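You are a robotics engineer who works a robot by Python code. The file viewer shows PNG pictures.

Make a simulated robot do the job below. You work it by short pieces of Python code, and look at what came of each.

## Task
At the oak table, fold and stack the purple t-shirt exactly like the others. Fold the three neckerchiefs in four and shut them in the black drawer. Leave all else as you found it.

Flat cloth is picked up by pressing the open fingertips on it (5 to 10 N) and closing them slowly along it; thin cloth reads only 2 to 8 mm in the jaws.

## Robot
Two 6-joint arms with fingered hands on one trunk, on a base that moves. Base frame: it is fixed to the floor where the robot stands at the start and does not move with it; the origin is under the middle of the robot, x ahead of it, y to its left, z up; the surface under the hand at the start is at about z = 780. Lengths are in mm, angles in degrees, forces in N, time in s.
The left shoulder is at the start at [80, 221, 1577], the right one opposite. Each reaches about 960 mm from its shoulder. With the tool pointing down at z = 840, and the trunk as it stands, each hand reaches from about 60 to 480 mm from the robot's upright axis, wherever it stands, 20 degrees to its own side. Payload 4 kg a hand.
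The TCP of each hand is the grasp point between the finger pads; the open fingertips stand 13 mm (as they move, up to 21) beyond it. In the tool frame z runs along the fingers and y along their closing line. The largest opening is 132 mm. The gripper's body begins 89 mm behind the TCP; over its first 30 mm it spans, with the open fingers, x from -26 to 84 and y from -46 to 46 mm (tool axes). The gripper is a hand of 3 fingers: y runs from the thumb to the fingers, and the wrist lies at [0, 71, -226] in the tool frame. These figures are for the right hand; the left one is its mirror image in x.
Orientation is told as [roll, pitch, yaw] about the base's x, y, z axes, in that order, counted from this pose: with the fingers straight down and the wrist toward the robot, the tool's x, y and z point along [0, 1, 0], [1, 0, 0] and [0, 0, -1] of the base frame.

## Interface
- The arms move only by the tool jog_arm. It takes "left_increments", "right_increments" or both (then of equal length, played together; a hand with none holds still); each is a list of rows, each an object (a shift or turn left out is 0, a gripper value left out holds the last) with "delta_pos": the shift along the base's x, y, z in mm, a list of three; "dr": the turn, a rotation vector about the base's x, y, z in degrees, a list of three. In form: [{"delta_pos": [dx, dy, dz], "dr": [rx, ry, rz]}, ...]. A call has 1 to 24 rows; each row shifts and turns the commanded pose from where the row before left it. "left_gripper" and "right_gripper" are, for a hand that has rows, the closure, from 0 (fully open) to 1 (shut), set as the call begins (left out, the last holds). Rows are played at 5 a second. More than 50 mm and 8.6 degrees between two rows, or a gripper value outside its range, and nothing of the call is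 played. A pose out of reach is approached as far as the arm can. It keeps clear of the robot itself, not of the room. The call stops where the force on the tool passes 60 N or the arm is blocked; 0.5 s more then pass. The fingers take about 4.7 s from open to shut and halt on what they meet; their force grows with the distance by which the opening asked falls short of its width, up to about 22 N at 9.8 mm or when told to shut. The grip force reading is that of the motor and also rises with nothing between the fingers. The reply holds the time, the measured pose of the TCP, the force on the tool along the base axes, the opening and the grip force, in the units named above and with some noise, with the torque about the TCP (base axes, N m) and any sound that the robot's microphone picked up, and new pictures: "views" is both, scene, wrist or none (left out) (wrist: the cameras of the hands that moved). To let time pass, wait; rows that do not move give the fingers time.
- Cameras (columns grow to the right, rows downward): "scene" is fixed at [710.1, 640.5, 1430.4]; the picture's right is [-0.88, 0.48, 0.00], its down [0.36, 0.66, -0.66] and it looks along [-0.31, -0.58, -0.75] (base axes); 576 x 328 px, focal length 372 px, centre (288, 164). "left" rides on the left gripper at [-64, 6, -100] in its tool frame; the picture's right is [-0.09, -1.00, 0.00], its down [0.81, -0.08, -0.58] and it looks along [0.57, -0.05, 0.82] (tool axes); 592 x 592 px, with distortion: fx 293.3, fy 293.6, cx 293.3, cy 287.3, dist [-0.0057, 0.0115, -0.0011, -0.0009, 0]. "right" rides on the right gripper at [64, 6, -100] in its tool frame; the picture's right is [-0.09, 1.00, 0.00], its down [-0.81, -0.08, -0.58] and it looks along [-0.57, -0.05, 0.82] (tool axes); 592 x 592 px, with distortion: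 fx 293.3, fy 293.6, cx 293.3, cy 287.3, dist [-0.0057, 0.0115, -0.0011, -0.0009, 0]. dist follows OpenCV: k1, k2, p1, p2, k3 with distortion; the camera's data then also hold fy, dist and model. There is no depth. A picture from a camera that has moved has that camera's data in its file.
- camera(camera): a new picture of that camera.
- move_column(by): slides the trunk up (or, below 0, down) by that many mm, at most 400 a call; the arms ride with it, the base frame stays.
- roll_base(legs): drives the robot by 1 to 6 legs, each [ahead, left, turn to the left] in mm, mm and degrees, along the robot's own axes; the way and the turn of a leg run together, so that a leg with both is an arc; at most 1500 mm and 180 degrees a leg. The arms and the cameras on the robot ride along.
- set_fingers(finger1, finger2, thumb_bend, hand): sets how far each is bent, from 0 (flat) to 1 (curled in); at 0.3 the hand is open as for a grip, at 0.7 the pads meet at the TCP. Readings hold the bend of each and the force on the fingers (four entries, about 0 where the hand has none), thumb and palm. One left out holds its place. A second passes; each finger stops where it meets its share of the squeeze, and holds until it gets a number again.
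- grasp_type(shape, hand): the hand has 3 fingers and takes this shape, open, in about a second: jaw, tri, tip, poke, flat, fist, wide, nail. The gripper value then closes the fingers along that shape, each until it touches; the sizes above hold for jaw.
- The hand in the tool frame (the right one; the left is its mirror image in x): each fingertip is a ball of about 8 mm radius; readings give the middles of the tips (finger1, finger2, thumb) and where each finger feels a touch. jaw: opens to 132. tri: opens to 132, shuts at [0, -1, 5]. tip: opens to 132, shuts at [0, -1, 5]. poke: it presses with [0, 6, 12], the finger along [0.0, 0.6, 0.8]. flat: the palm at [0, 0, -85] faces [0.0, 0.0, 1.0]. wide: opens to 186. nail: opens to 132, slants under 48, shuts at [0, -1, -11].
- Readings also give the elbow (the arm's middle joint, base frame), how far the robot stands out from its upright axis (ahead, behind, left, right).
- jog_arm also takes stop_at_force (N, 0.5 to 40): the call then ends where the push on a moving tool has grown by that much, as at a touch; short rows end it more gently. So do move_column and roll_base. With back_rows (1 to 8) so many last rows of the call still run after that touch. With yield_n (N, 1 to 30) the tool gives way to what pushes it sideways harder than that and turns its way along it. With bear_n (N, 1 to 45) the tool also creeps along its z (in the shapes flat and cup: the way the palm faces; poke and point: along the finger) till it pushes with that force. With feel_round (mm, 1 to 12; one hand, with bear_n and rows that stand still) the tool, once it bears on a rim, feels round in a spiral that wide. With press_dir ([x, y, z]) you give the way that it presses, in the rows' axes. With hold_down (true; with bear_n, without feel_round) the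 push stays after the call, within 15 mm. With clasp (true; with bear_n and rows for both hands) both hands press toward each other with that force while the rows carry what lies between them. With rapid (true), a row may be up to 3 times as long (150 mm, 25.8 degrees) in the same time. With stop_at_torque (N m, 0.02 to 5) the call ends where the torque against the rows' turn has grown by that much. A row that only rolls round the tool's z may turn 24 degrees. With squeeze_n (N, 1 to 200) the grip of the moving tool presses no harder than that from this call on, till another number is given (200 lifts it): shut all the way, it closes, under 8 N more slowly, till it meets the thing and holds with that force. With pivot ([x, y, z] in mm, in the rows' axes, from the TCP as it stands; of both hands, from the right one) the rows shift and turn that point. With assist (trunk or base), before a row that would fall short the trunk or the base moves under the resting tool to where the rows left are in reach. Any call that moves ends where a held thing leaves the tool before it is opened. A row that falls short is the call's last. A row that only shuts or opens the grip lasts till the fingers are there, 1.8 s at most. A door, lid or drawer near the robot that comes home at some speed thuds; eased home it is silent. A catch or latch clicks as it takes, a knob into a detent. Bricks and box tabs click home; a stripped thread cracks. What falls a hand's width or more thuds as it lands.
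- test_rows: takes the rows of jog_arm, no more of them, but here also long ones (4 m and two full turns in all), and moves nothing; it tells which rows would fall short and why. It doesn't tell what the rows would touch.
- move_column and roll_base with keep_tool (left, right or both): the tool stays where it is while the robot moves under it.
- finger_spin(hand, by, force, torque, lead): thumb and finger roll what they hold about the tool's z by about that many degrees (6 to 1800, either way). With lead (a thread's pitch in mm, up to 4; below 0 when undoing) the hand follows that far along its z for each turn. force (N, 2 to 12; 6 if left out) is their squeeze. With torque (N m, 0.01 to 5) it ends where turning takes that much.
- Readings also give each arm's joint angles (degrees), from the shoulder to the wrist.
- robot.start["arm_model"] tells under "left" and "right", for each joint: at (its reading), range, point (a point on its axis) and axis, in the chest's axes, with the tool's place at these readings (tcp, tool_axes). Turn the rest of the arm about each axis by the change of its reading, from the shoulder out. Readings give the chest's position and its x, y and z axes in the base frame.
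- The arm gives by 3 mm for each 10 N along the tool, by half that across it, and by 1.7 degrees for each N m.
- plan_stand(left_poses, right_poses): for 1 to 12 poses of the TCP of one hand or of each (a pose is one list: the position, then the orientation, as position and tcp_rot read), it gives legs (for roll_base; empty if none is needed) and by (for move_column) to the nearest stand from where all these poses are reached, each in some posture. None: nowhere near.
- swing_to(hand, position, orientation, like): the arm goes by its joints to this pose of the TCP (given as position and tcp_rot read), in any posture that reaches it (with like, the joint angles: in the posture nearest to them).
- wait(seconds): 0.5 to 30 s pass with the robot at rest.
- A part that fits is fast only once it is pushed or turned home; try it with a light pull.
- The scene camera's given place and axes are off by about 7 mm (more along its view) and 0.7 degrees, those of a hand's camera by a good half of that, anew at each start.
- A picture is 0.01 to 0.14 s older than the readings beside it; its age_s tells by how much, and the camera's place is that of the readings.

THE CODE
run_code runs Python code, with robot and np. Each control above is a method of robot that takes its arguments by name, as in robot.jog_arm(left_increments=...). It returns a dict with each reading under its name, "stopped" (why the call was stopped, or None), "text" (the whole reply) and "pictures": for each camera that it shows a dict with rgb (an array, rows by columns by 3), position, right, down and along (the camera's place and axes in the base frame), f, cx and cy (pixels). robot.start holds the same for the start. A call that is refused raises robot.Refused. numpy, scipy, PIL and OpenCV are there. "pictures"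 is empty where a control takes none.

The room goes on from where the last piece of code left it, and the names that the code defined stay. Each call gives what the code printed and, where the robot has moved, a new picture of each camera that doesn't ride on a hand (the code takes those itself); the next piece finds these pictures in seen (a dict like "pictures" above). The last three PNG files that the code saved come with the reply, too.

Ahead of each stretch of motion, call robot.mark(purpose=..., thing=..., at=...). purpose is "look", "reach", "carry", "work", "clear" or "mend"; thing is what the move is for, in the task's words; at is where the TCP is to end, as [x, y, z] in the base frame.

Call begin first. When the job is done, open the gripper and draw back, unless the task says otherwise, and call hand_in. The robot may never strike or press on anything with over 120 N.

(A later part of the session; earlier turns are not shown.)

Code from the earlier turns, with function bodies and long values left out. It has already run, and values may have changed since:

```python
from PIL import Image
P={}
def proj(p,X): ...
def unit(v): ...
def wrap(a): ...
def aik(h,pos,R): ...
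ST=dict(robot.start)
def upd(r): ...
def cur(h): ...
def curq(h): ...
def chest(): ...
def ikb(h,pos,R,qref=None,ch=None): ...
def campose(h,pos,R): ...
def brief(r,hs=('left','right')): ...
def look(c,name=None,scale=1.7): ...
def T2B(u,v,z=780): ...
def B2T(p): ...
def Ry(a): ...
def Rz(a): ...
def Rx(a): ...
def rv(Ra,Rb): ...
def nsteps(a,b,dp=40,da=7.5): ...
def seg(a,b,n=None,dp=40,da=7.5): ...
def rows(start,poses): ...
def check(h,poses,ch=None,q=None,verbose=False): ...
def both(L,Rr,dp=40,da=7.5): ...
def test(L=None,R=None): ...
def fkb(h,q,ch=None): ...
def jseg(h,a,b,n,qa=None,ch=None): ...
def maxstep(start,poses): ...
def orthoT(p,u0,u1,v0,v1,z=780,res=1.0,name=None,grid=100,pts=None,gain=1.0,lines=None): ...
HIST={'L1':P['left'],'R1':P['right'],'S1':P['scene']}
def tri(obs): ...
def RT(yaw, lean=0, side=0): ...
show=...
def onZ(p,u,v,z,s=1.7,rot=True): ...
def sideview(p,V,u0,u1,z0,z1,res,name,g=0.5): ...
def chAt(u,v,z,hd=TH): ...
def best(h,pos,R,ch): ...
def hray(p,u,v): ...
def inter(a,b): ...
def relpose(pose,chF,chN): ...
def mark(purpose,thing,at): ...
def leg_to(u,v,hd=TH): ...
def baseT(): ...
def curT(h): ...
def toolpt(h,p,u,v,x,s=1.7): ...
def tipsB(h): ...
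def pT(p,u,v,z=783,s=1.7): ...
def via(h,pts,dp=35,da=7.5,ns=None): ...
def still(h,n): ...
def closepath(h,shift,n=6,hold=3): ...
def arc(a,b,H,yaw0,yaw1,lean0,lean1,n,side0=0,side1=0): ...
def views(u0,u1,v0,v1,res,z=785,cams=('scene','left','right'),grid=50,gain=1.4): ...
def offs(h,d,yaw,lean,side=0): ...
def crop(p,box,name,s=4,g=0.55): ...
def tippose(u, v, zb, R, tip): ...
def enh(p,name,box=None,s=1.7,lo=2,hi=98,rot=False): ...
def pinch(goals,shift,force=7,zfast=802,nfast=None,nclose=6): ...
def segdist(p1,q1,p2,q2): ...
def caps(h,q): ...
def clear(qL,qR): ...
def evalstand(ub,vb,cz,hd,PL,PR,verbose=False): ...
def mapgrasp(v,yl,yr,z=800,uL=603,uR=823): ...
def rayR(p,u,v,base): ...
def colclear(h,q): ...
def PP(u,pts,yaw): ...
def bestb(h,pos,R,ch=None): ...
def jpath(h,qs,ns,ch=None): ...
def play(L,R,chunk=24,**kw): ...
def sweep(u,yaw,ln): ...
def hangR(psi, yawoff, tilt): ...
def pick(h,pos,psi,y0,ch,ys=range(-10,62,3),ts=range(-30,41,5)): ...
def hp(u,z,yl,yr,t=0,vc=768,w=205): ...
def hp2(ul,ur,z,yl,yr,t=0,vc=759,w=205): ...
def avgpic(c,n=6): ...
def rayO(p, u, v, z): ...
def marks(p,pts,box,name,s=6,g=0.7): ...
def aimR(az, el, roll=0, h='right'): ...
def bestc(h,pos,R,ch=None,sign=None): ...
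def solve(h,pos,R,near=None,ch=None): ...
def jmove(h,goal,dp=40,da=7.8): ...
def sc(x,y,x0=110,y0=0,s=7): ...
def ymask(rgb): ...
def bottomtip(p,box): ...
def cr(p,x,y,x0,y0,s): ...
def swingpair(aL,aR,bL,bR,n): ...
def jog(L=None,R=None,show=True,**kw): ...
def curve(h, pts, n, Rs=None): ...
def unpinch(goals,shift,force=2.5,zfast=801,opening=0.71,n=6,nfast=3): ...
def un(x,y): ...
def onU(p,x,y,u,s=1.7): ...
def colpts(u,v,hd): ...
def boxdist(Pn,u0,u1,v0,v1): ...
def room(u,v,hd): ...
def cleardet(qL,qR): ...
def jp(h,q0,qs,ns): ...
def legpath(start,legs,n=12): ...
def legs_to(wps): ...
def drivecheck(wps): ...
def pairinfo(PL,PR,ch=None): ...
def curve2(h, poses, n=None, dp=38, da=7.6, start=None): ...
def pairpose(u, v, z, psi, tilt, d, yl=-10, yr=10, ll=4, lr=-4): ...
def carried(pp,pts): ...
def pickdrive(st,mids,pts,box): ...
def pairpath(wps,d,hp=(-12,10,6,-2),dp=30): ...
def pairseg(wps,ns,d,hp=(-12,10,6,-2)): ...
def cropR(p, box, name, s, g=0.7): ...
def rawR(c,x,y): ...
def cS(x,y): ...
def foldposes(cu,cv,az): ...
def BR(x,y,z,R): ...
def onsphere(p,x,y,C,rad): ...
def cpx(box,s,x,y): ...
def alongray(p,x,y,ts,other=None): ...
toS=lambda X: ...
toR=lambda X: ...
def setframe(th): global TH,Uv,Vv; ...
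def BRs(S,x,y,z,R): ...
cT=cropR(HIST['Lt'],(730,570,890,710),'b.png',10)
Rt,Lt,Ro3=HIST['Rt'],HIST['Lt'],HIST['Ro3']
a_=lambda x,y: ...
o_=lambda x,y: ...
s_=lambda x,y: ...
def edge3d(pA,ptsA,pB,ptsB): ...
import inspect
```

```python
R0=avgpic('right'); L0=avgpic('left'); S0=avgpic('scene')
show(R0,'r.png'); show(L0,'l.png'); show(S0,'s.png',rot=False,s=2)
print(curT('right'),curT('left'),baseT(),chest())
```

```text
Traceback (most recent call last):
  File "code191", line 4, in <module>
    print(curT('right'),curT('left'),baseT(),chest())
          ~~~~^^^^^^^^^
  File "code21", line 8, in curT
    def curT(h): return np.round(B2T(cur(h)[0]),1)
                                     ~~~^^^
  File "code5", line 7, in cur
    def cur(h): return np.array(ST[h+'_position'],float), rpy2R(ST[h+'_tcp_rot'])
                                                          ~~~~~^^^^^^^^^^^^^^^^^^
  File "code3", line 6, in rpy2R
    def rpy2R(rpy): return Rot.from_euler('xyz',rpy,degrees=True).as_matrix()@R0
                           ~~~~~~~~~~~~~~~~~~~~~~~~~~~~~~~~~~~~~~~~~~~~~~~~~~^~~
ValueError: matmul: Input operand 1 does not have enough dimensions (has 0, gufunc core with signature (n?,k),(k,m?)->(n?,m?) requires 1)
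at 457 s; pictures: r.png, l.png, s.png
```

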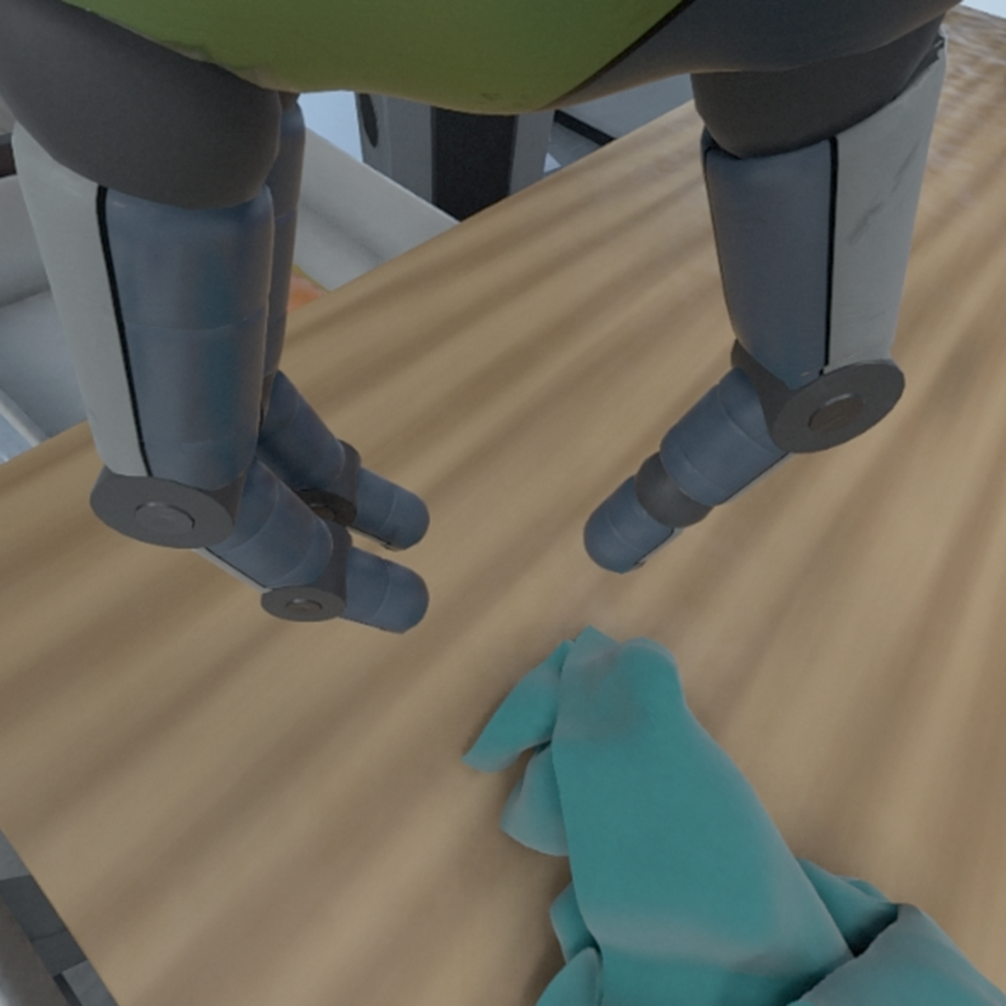

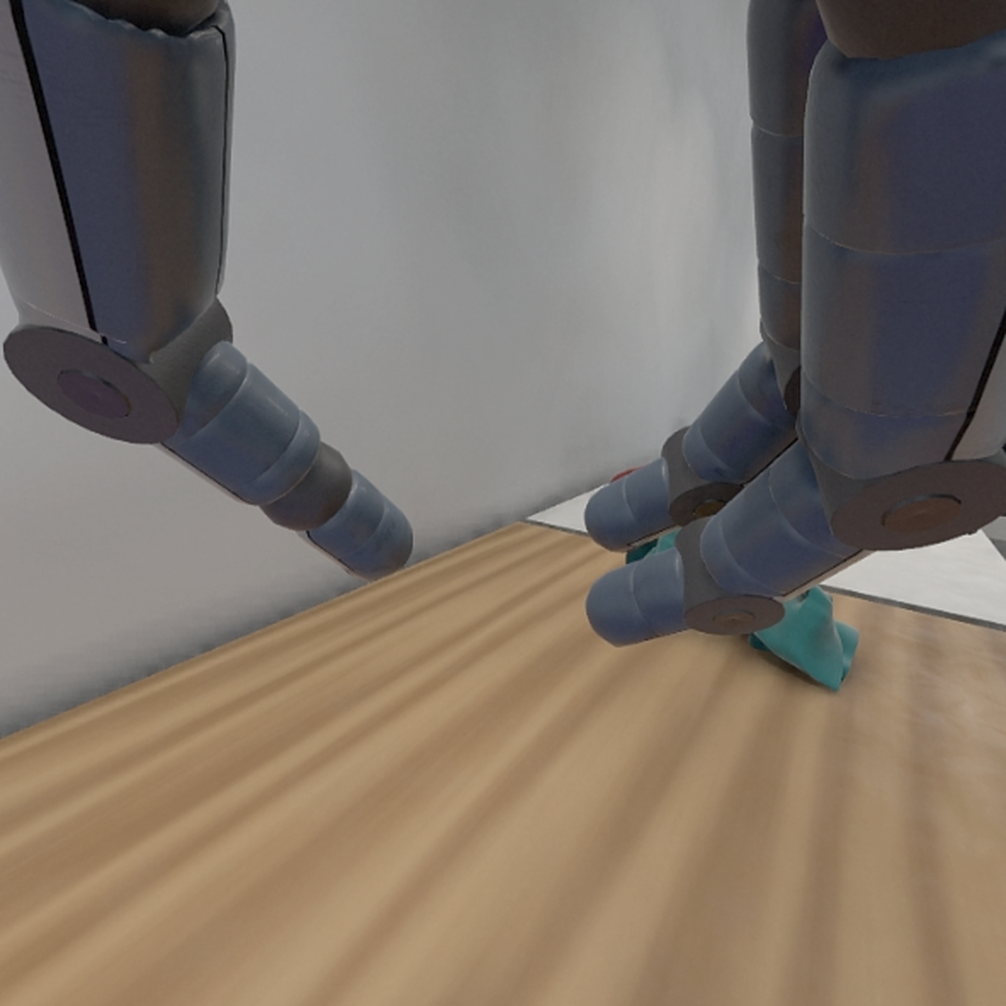

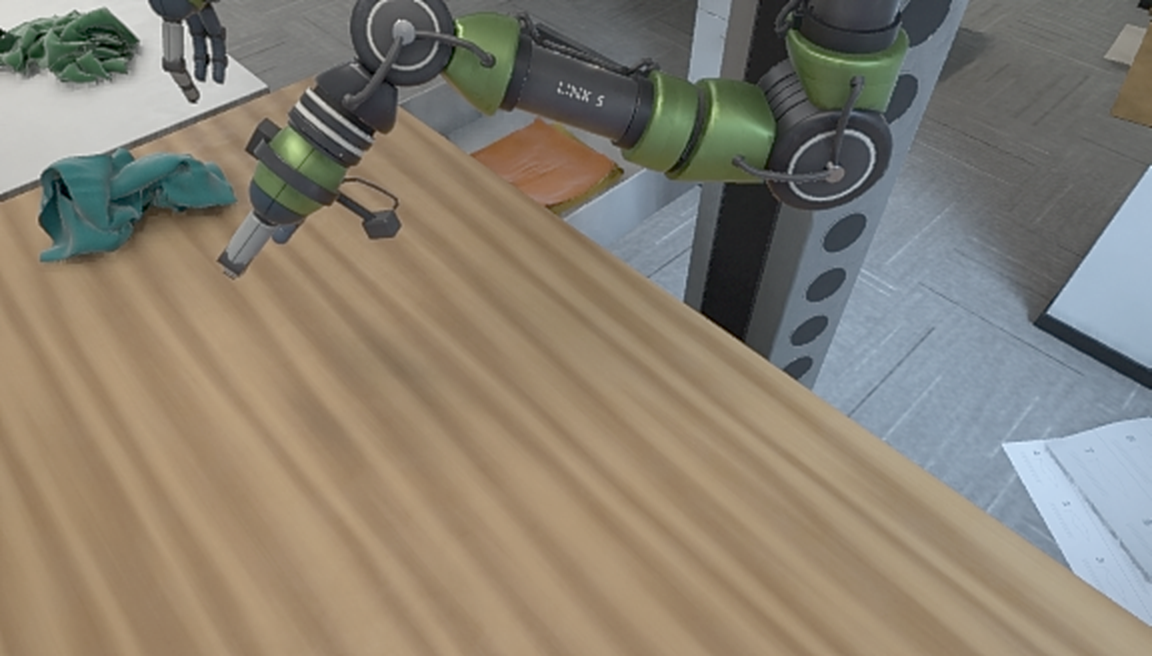

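```python
picR,picL,picS=R0,L0,S0
R0=np.array([[0,1,0],[1,0,0],[0,0,-1.]])
import types
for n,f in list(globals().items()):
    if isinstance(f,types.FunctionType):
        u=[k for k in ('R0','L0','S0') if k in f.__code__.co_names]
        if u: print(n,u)
print(curT('right'),curT('left'),baseT(),chest()[0])
print(np.round(cur('right')[1],2)); print(np.round(RT(-135,8,0),2))
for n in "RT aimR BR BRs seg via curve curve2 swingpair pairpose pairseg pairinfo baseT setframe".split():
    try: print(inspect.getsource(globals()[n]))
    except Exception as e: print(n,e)
```

```text
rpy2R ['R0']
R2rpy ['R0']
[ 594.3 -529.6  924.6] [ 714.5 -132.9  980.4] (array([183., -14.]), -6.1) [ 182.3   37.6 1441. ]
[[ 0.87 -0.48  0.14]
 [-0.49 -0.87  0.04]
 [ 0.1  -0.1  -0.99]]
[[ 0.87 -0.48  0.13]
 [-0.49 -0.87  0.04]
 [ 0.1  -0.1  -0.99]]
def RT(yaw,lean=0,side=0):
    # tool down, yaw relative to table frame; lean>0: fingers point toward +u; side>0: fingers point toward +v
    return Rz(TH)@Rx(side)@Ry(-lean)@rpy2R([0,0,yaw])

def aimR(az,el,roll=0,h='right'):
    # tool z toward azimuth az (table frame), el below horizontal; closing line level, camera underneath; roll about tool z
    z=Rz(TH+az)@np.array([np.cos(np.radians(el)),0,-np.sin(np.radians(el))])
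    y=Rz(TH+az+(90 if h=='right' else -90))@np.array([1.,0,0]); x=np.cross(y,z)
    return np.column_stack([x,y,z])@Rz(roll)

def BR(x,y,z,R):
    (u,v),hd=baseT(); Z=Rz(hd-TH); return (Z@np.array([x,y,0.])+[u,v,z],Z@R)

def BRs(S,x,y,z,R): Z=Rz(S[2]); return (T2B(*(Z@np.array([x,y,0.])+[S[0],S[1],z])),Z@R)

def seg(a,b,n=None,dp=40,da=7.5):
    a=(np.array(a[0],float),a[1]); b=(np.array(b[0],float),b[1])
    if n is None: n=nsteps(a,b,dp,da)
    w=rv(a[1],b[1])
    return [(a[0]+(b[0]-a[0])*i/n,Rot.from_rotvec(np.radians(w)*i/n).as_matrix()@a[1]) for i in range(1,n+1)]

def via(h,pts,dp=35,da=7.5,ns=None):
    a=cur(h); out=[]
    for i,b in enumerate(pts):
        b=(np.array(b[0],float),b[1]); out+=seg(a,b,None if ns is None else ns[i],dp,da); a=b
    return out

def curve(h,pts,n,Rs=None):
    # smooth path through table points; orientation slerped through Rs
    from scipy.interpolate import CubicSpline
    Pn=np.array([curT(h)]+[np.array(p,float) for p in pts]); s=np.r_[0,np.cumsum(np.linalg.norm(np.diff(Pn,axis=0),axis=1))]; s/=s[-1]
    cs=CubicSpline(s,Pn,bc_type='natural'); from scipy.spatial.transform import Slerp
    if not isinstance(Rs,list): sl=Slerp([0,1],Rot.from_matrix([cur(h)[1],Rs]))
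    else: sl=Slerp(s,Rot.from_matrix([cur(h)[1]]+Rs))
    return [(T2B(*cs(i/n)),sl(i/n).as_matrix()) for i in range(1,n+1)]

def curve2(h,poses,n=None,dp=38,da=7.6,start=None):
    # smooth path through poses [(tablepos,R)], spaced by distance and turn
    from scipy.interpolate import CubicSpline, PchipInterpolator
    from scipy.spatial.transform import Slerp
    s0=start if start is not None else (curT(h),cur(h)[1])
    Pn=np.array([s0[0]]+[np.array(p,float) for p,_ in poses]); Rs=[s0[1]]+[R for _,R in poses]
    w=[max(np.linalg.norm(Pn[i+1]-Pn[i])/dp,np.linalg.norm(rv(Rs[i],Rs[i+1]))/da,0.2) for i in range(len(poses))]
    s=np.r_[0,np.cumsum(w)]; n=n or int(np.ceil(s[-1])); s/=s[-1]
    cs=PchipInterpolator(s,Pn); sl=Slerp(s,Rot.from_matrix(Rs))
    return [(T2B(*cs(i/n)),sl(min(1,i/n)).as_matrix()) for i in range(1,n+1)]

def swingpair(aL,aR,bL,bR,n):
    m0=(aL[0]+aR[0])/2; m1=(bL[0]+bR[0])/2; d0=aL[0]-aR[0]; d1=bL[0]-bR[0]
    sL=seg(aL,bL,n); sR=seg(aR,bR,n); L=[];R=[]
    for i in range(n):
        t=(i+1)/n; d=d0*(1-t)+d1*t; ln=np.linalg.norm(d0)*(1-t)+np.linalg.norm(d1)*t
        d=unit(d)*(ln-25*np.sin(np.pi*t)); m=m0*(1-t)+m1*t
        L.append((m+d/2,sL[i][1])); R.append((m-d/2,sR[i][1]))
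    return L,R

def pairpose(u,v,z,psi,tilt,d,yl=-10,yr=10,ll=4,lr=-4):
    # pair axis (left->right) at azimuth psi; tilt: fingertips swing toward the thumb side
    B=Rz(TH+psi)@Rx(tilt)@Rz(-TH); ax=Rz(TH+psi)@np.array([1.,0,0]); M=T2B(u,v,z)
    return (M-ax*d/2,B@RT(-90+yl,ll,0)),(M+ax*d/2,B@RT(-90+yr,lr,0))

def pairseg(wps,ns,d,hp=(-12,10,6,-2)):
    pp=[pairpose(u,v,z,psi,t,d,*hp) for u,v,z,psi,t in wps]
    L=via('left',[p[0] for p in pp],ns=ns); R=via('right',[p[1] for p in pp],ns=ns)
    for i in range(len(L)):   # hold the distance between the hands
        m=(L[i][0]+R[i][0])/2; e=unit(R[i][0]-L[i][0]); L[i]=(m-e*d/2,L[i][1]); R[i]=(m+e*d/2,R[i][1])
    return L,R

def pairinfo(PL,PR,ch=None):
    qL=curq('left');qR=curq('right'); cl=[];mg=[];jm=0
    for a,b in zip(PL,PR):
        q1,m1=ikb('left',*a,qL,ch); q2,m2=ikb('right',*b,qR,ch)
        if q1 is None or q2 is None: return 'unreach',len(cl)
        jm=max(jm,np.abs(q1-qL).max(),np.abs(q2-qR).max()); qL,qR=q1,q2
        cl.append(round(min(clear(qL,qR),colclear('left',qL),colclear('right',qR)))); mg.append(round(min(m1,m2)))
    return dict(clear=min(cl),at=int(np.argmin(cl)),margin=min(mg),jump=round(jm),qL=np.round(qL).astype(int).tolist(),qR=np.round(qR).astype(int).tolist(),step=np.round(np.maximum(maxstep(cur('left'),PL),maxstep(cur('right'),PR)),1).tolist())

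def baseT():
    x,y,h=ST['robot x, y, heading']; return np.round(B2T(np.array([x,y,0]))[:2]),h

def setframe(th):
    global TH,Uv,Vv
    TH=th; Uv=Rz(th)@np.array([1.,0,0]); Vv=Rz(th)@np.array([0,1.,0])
at 457 s; pictures: none, as the robot has not moved
```

```python
c1=cropR(picR,(420,560,860,1000),'r.png',4)
c2=cropR(picL,(700,540,900,720),'l.png',8)
orthoT(picR,540,800,-660,-400,z=790,res=0.28,name='o.png',gain=1.5,grid=20,pts=[(623,-472.5),(662,-480),(615,-562),(619,-489)])
for n,X in dict(A=(623,-472.5,783),Ea=(661,-473,794),Ea2=(685,-482,804),Eb=(640,-533,810),B=(615,-562,783),arch=(619,-489,790)).items():
    print(n,np.round((591-proj(picR,T2B(*X)))*1.7),np.round((591-proj(picL,T2B(*X)))*1.7))
```

```text
A [588. 624.] [835. 687.]
Ea [656. 669.] [783. 658.]
Ea2 [700. 716.] [756. 634.]
Eb [555. 738.] [822. 621.]
B [460. 759.] [849. 643.]
arch [566. 639.] [843. 672.]
at 457 s; pictures: r.png, l.png, o.png
```

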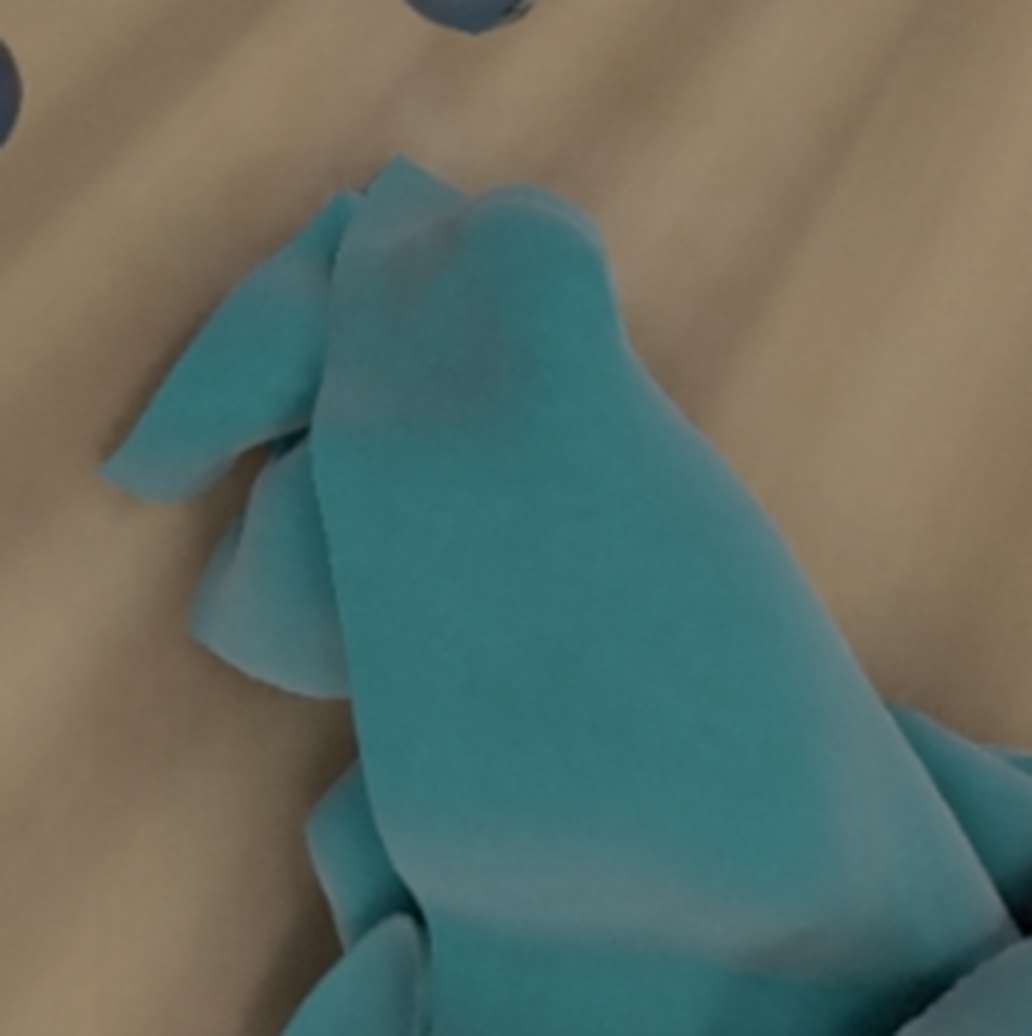

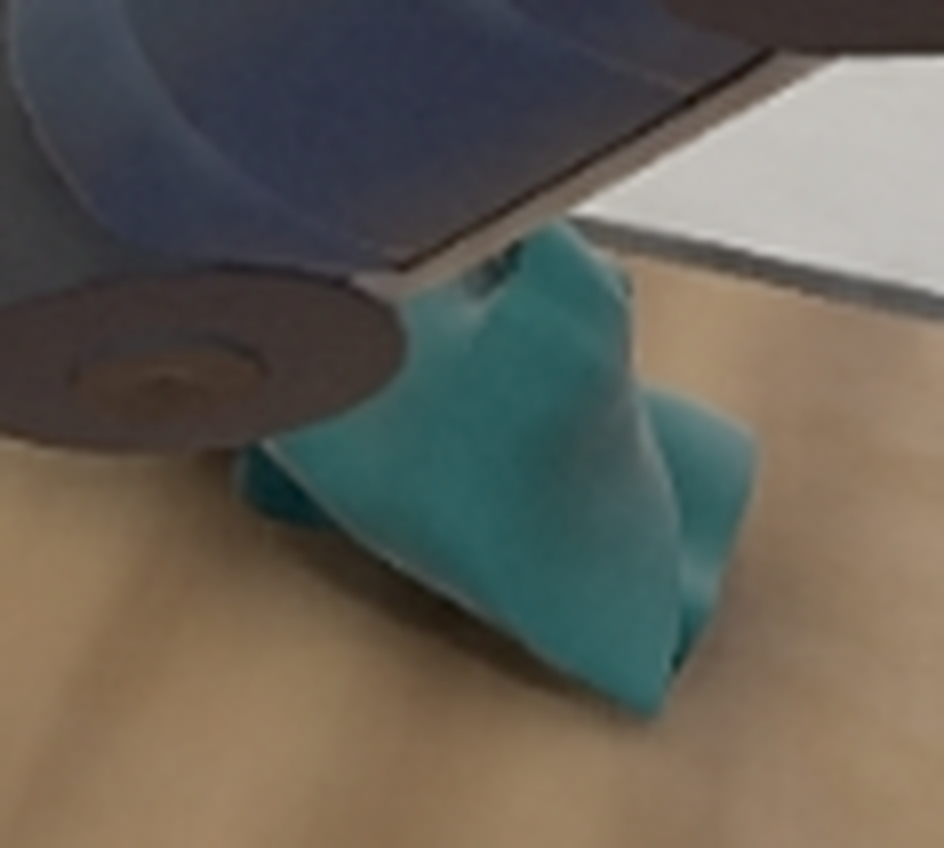

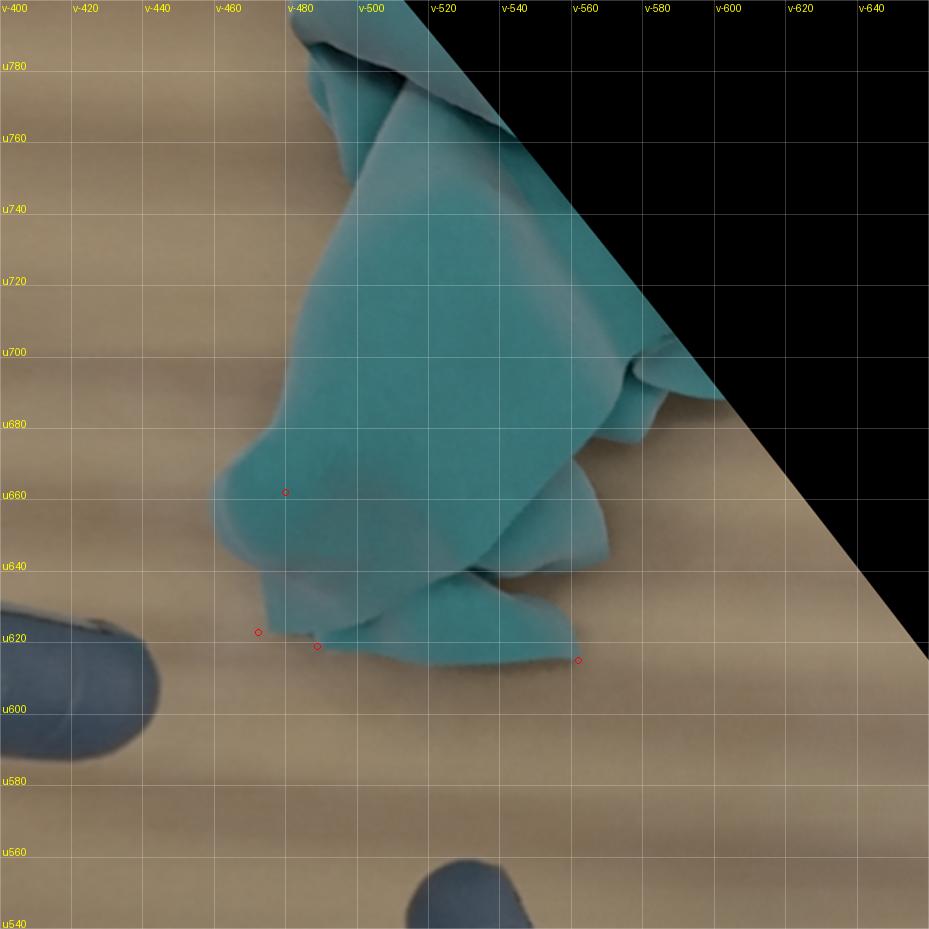

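```python
ptsR=[rawR(c1,*q) for q in [(400,157),(435,178),(470,199),(500,187),(535,186),(575,205),(600,240),(613,290),(628,345),(665,400),(715,452),(770,520)]]
ptsL=[rawR(c2,*q) for q in [(657,716),(600,690),(540,655),(470,610),(400,565),(340,525),(300,485),(262,440)]]
for x in edge3d(picR,ptsR,picL,ptsL): print(x)
print(np.round(B2T(picR['position'])),np.round(B2T(picL['position'])))
print(HIST.keys())
for k in ('Rt','Lt','Ro3','St'):
    print(k,np.round(B2T(HIST[k]['position'])))
show(HIST['Rt'],'r.png'); show(HIST['Lt'],'l.png'); show(HIST['Ro3'],'o.png')
```

```text
([624.0, -472.0, 782.0], 0.0)
([633.0, -472.0, 784.0], 0.1)
([641.0, -472.0, 787.0], 0.0)
([644.0, -467.0, 791.0], 0.0)
([649.0, -463.0, 795.0], 0.1)
([657.0, -463.0, 798.0], 0.1)
([665.0, -466.0, 799.0], 0.1)
([672.0, -473.0, 799.0], 0.0)
([679.0, -480.0, 800.0], 0.0)
([688.0, -486.0, 804.0], 0.5)
([693.0, -488.0, 805.0], 6.1)
([699.0, -492.0, 805.0], 12.2)
[ 621. -580. 1029.] [ 652.  -40. 1019.]
dict_keys(['L1', 'R1', 'S1', 'L0', 'R2', 'R0', 'L2', 'R3', 'L3', 'R4', 'L4', 'R5', 'Y_L', 'Y_R', 'Lor', 'Lor2', 'Rh', 'Sd', 'Ld', 'So', 'Lo3', 'Ro3', 'oR1', 'oS1', 'oR2', 'St', 'Lt', 'Rt'])
Rt [ 621. -580. 1029.]
Lt [ 652.  -40. 1019.]
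Ro3 [ 493. -532. 1099.]
St [ 859.  420. 1430.]
at 457 s; pictures: r.png, l.png, o.png
```

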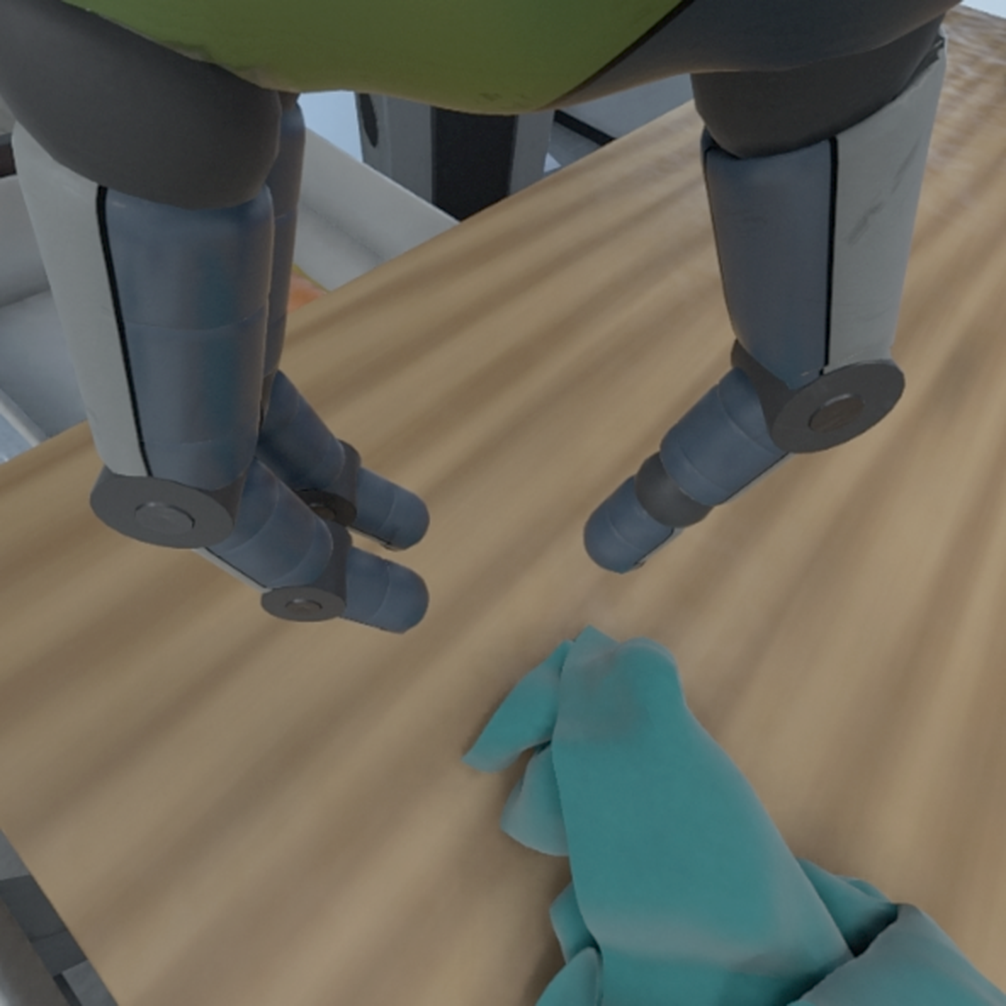

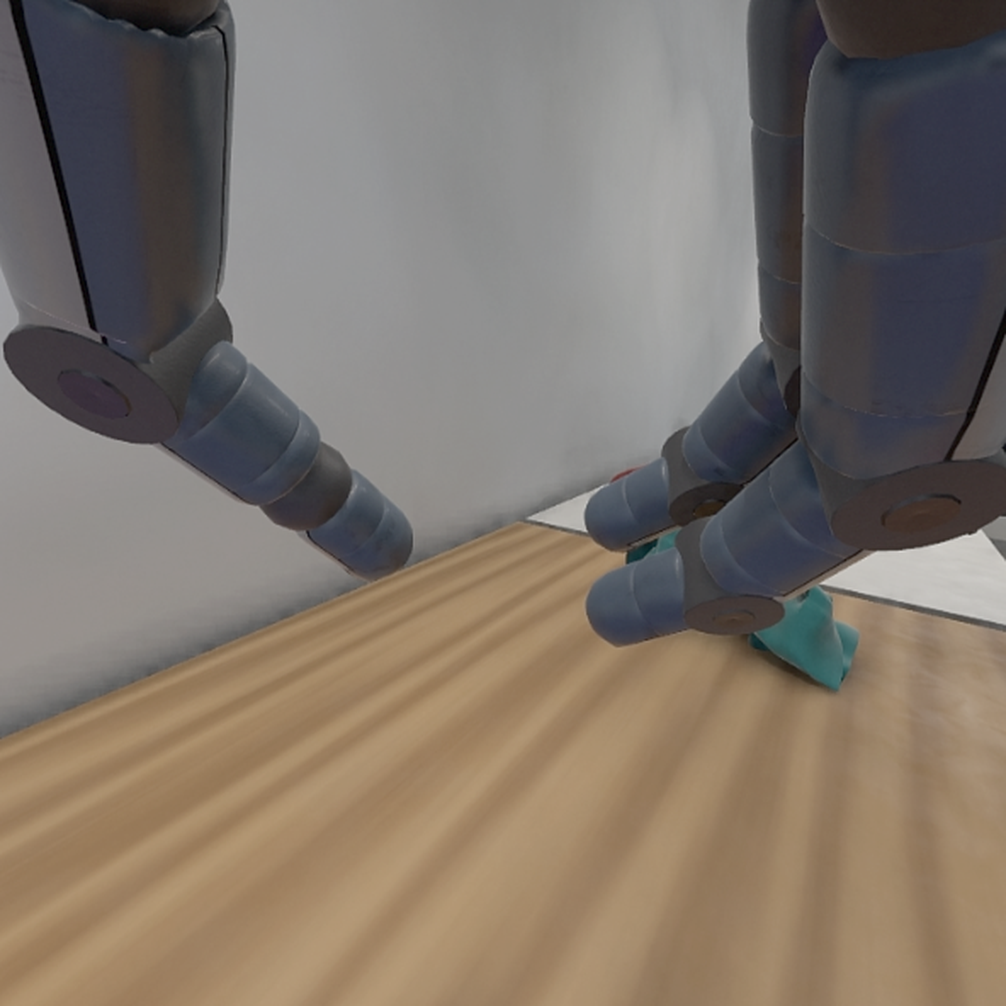

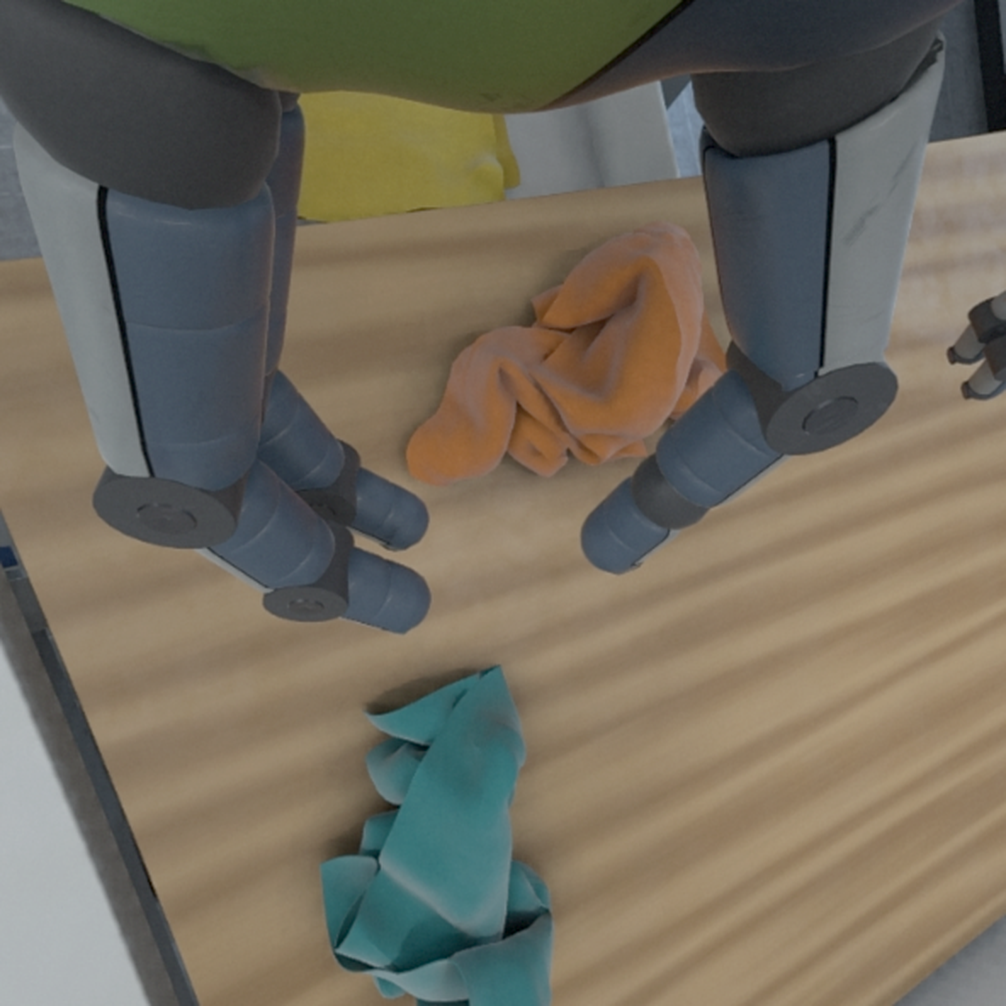

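```python
def tipsT(h):
    return {k:v for k,v in ST.items() if h in k and 'tip' in k}
print(tipsT('right'))
Rg=RT(-185,0,0); d=np.array([np.cos(np.radians(175)),np.sin(np.radians(175))])
G=np.array([660,-477])+27*d; print(G)
pr=curve2('right',[((G[0]-8,G[1]-8,880),RT(-172,2,0)),((G[0],G[1],845),Rg)],dp=22)
print(len(pr),maxstep(cur('right'),pr),check('right',pr))
for z in (845,795):
    print(solve('right',T2B(G[0],G[1],z),Rg), solve('right',T2B(G[0]-32,G[1]+45,z),Rg))
for yaw,lean,side in [(-75,60,0),(-70,65,0),(-60,60,10),(-80,70,0),(-75,60,15),(-90,60,0),(-75,75,0)]:
    for x,y in [(625,-100),(650,-100),(650,-130)]:
        p,R=BR(x,y,1386,RT(yaw,lean,side)); q,m=solve('right',T2B(*p),R); print(yaw,lean,side,x,y,None if q is None else np.round(q),round(m))
```

```text
{'right_fingertips': [[12.3, 27.5, 4.5], [-11.5, 27.5, 4.7], [-0.3, -29.1, 4.3]]}
[ 633.10274315 -474.64679495]
7 (np.float64(22.1), np.float64(7.2)) (np.float64(20.9), np.float64(8.5), array([  7.,  10.,  85.,  18., -59., 151.]))
(array([  7.4027651 ,  10.22839787,  84.69075103,  18.04415513,
       -58.9234985 , 151.14790325]), np.float64(20.8520967521722)) (array([  4.03731959,   2.53693671,  94.15848409,  15.49437961,
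       -59.65781051, 155.47266157]), np.float64(16.527338427365407))
(array([  7.41335056,  11.03781102,  75.25489291,  20.03714117,
       -50.77005413, 147.69563283]), np.float64(24.304367171045328)) (array([  4.04873227,   3.05053438,  85.20951247,  17.12703957,
       -51.56355232, 152.59014635]), np.float64(19.409853651968945))
-75 60 0 625 -100 [  -8.   41.  130.   36. -115.   94.] 0
-75 60 0 650 -100 [  -8.   42.  126.   35. -112.   92.] 3
-75 60 0 650 -130 [  -3.   42.  126.   39. -113.   91.] 2
-70 65 0 625 -100 [  -9.   39.  132.   33. -114.   86.] 1
-70 65 0 650 -100 [  -8.   40.  127.   33. -111.   84.] 4
-70 65 0 650 -130 [  -4.   40.  128.   37. -112.   84.] 3
-60 60 10 625 -100 [  -6.   41.  129.   43. -117.   89.] -2
-60 60 10 650 -100 [  -5.   43.  124.   42. -115.   87.] 0
-60 60 10 650 -130 [  -1.   43.  125.   46. -115.   86.] 0
-80 70 0 625 -100 [  -9.   33.  135.   32. -102.   89.] 12
-80 70 0 650 -100 [ -8.  34. 131.  33. -99.  87.] 16
-80 70 0 650 -130 [  -3.   34.  131.   37. -100.   87.] 15
-75 60 15 625 -100 [  -3.   37.  131.   46. -103.  102.] 12
-75 60 15 650 -100 [  -3.   38.  127.   46. -100.  100.] 15
-75 60 15 650 -130 [   1.   38.  127.   50. -101.   99.] 14
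-90 60 0 625 -100 [  -8.   38.  132.   34. -105.  104.] 10
-90 60 0 650 -100 [  -8.   39.  128.   34. -102.  102.] 13
-90 60 0 650 -130 [  -3.   39.  128.   38. -103.  102.] 12
-75 75 0 625 -100 [  -9.   31.  136.   31. -100.   81.] 11
-75 75 0 650 -100 [ -8.  32. 132.  31. -98.  80.] 15
-75 75 0 650 -130 [ -4.  32. 132.  36. -99.  79.] 15
at 457 s; pictures: none, as the robot has not moved
```

```python
mark('reach','teal neckerchief',T2B(G[0],G[1],795))
r=jog(None,pr)
Rt2=avgpic('right',4); HIST['Rt2']=Rt2
show(Rt2,'r.png')
from PIL import ImageDraw
I=Image.open('r.png'); D=ImageDraw.Draw(I)
for X,c in [((624,-472,782),'red'),((657,-463,798),'red'),((660,-477,799),'yellow'),((660,-477,781),'white'),((605,-484,780),'white'),((607,-460,780),'white'),((619,-489,790),'blue')]:
    x,y=(591-proj(Rt2,T2B(*X))+.5)*1.7; D.ellipse([x-4,y-4,x+4,y+4],outline=c,width=2)
I.save('r.png')
show(avgpic('left',4),'l.png')
```

```text
t=459.3 stopped=None base=[179.9, 37.0, -6.1] chest_z=1441.0
 right: p=[740.1, -281.1, 845.5] rot=[0.1, 0.2, -169.0] F=[0.0, -0.2, -0.5] w=38.9 gf=0.0 q=[7.5, 9.6, 0.0, 85.8, 18.2, -59.0, 151.0]
at 460 s; pictures: scene, r.png, l.png
```

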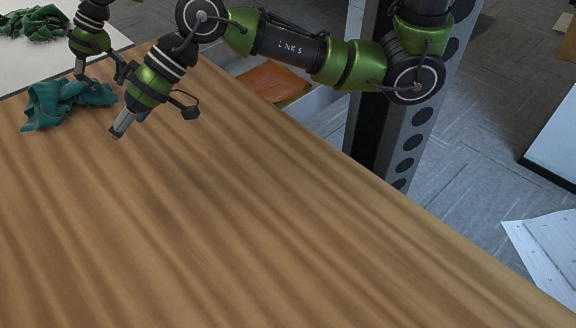

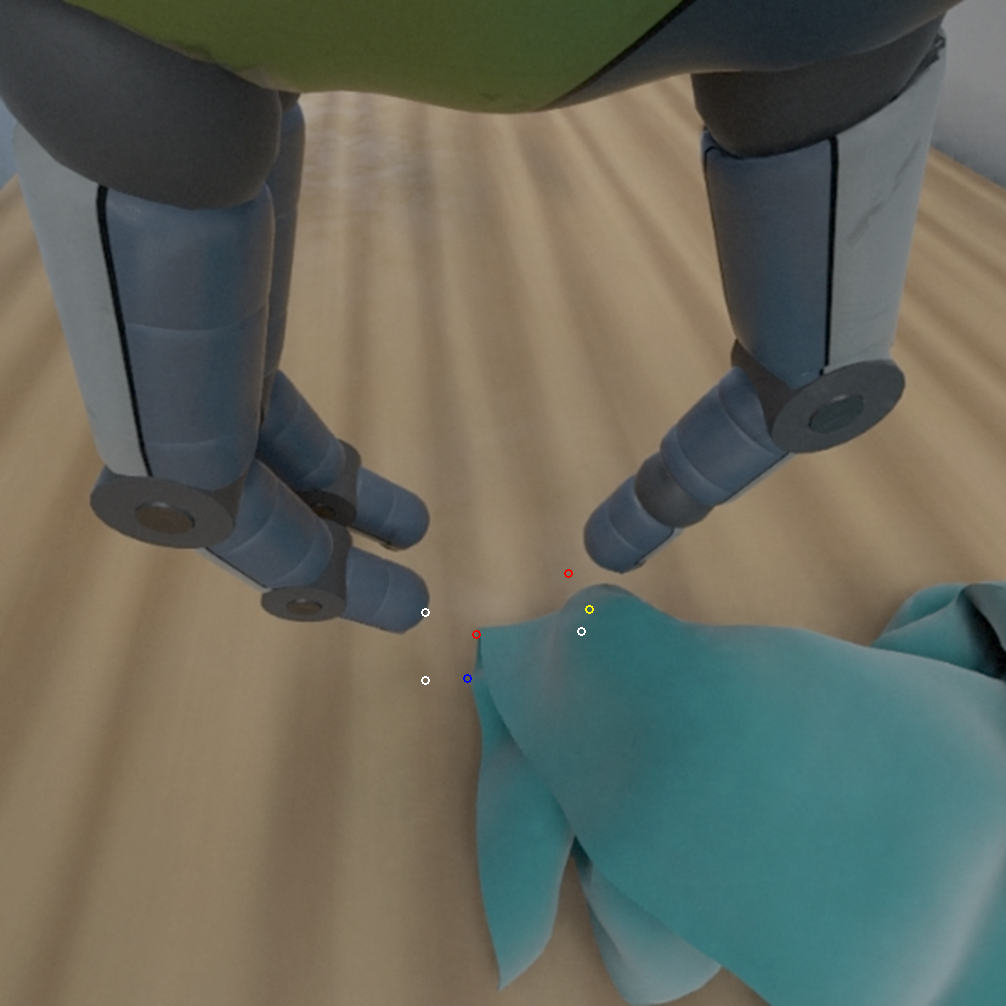

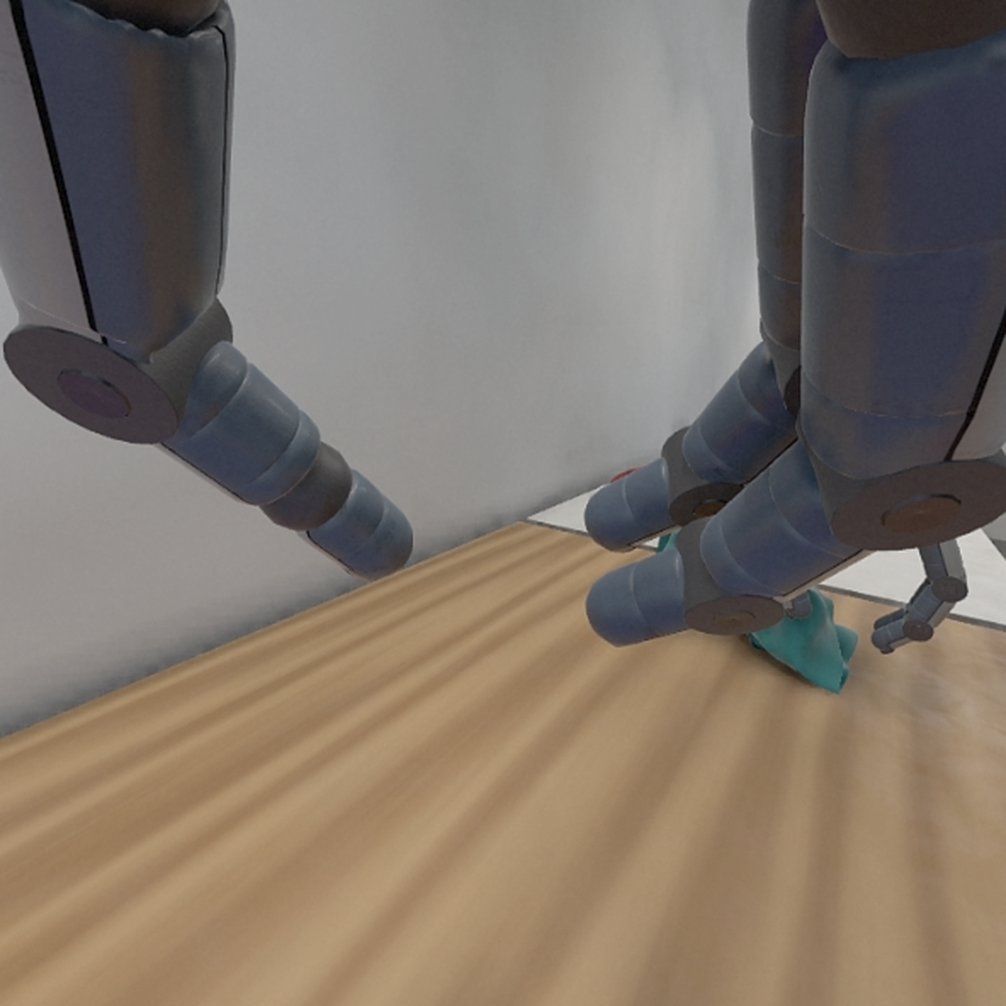

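```python
Lt2=P['left']; HIST['Lt2']=Lt2
c1=cropR(Rt2,(420,520,820,800),'r.png',5)
c2=cropR(Lt2,(720,560,900,720),'l.png',10)
```

```text
at 460 s; pictures: r.png, l.png
```

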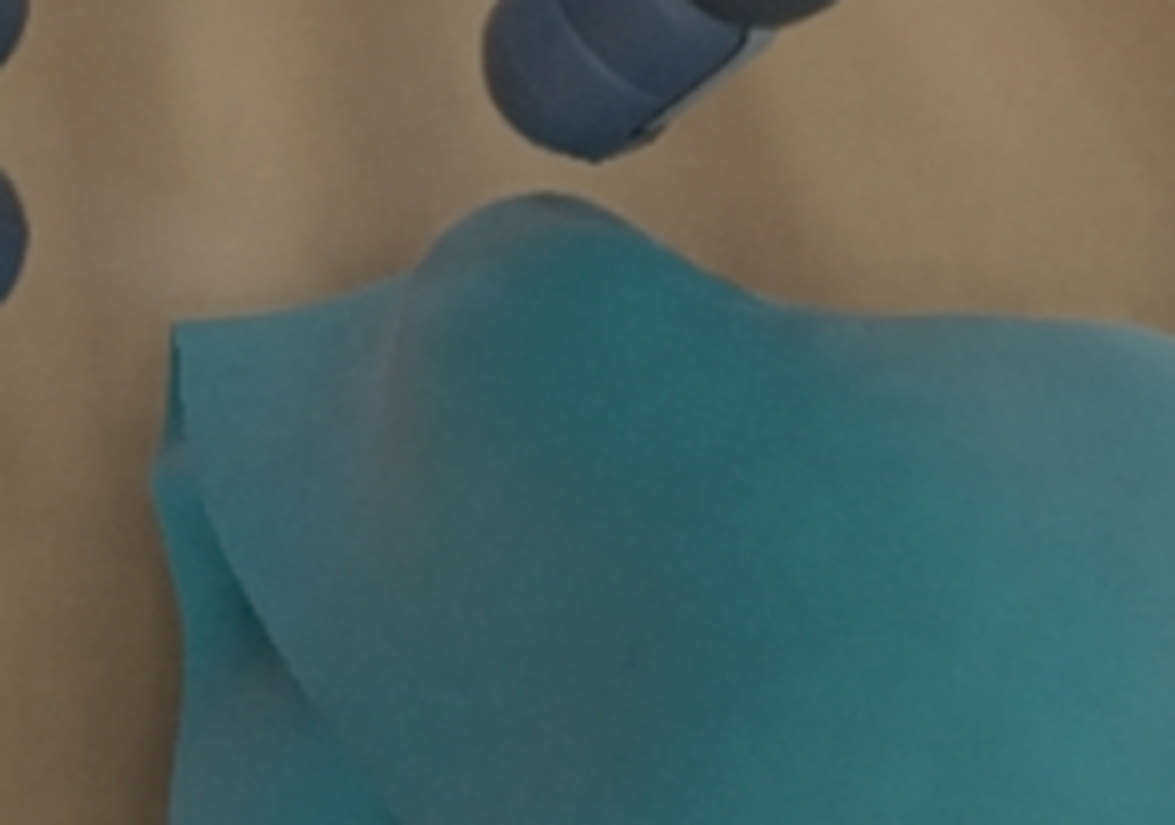

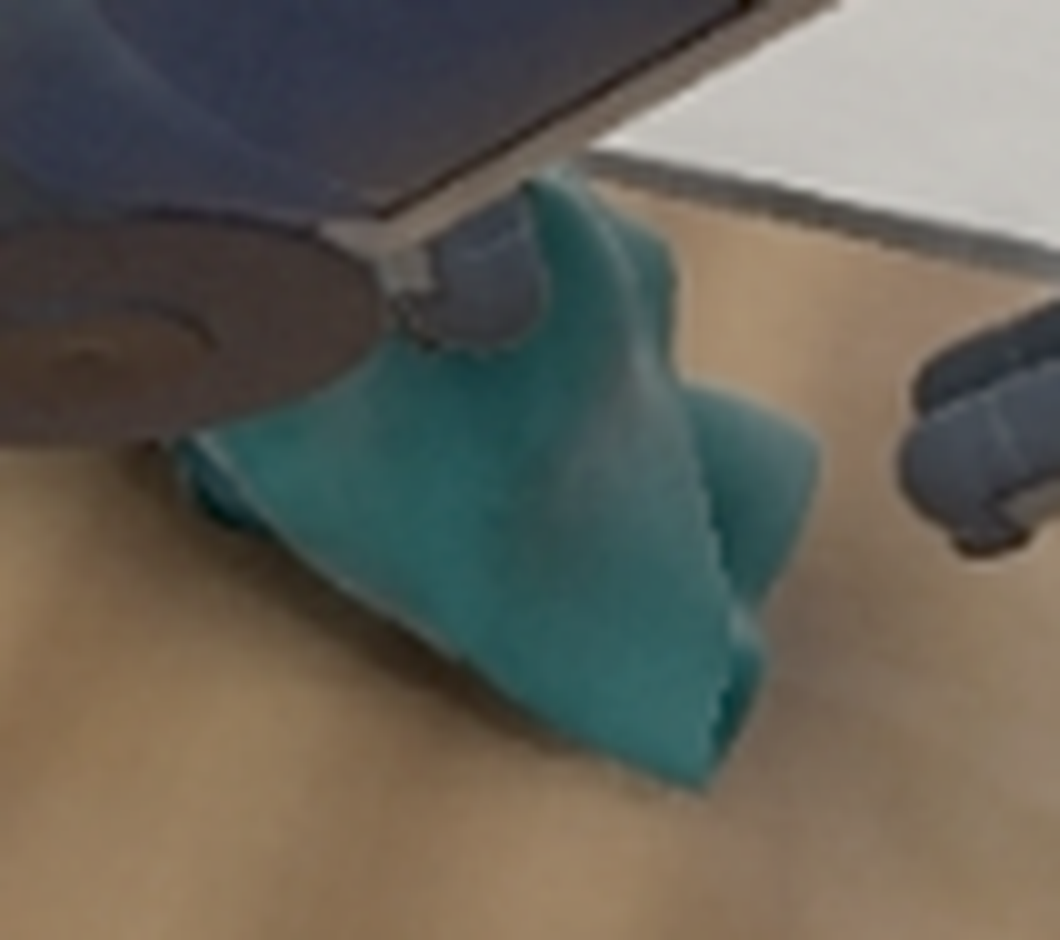

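```python
Rt2=avgpic('right',16); HIST['Rt2']=Rt2
Lt2=avgpic('left',16); HIST['Lt2']=Lt2
def cropE(p,box,name,s,lo=1,hi=99.5):
    x0,y0,x1,y1=[b/1.7 for b in box]
    I=Image.fromarray(p['rgb']).rotate(180).crop((int(x0),int(y0),int(x1),int(y1)))
    a=np.asarray(I).astype(float); l,h=np.percentile(a,lo),np.percentile(a,hi); a=(255*((a-l)/(h-l)).clip(0,1)**0.8).astype(np.uint8)
    I=Image.fromarray(a); I.resize((I.width*s,I.height*s),Image.BICUBIC).save(name); return int(x0),int(y0),s
c1=cropE(Rt2,(440,590,600,760),'r.png',10)
c3=cropE(Rt2,(440,720,760,1006),'o.png',6)
c2=cropE(Lt2,(780,590,880,710),'l.png',14)
```

```text
at 460 s; pictures: r.png, o.png, l.png
```

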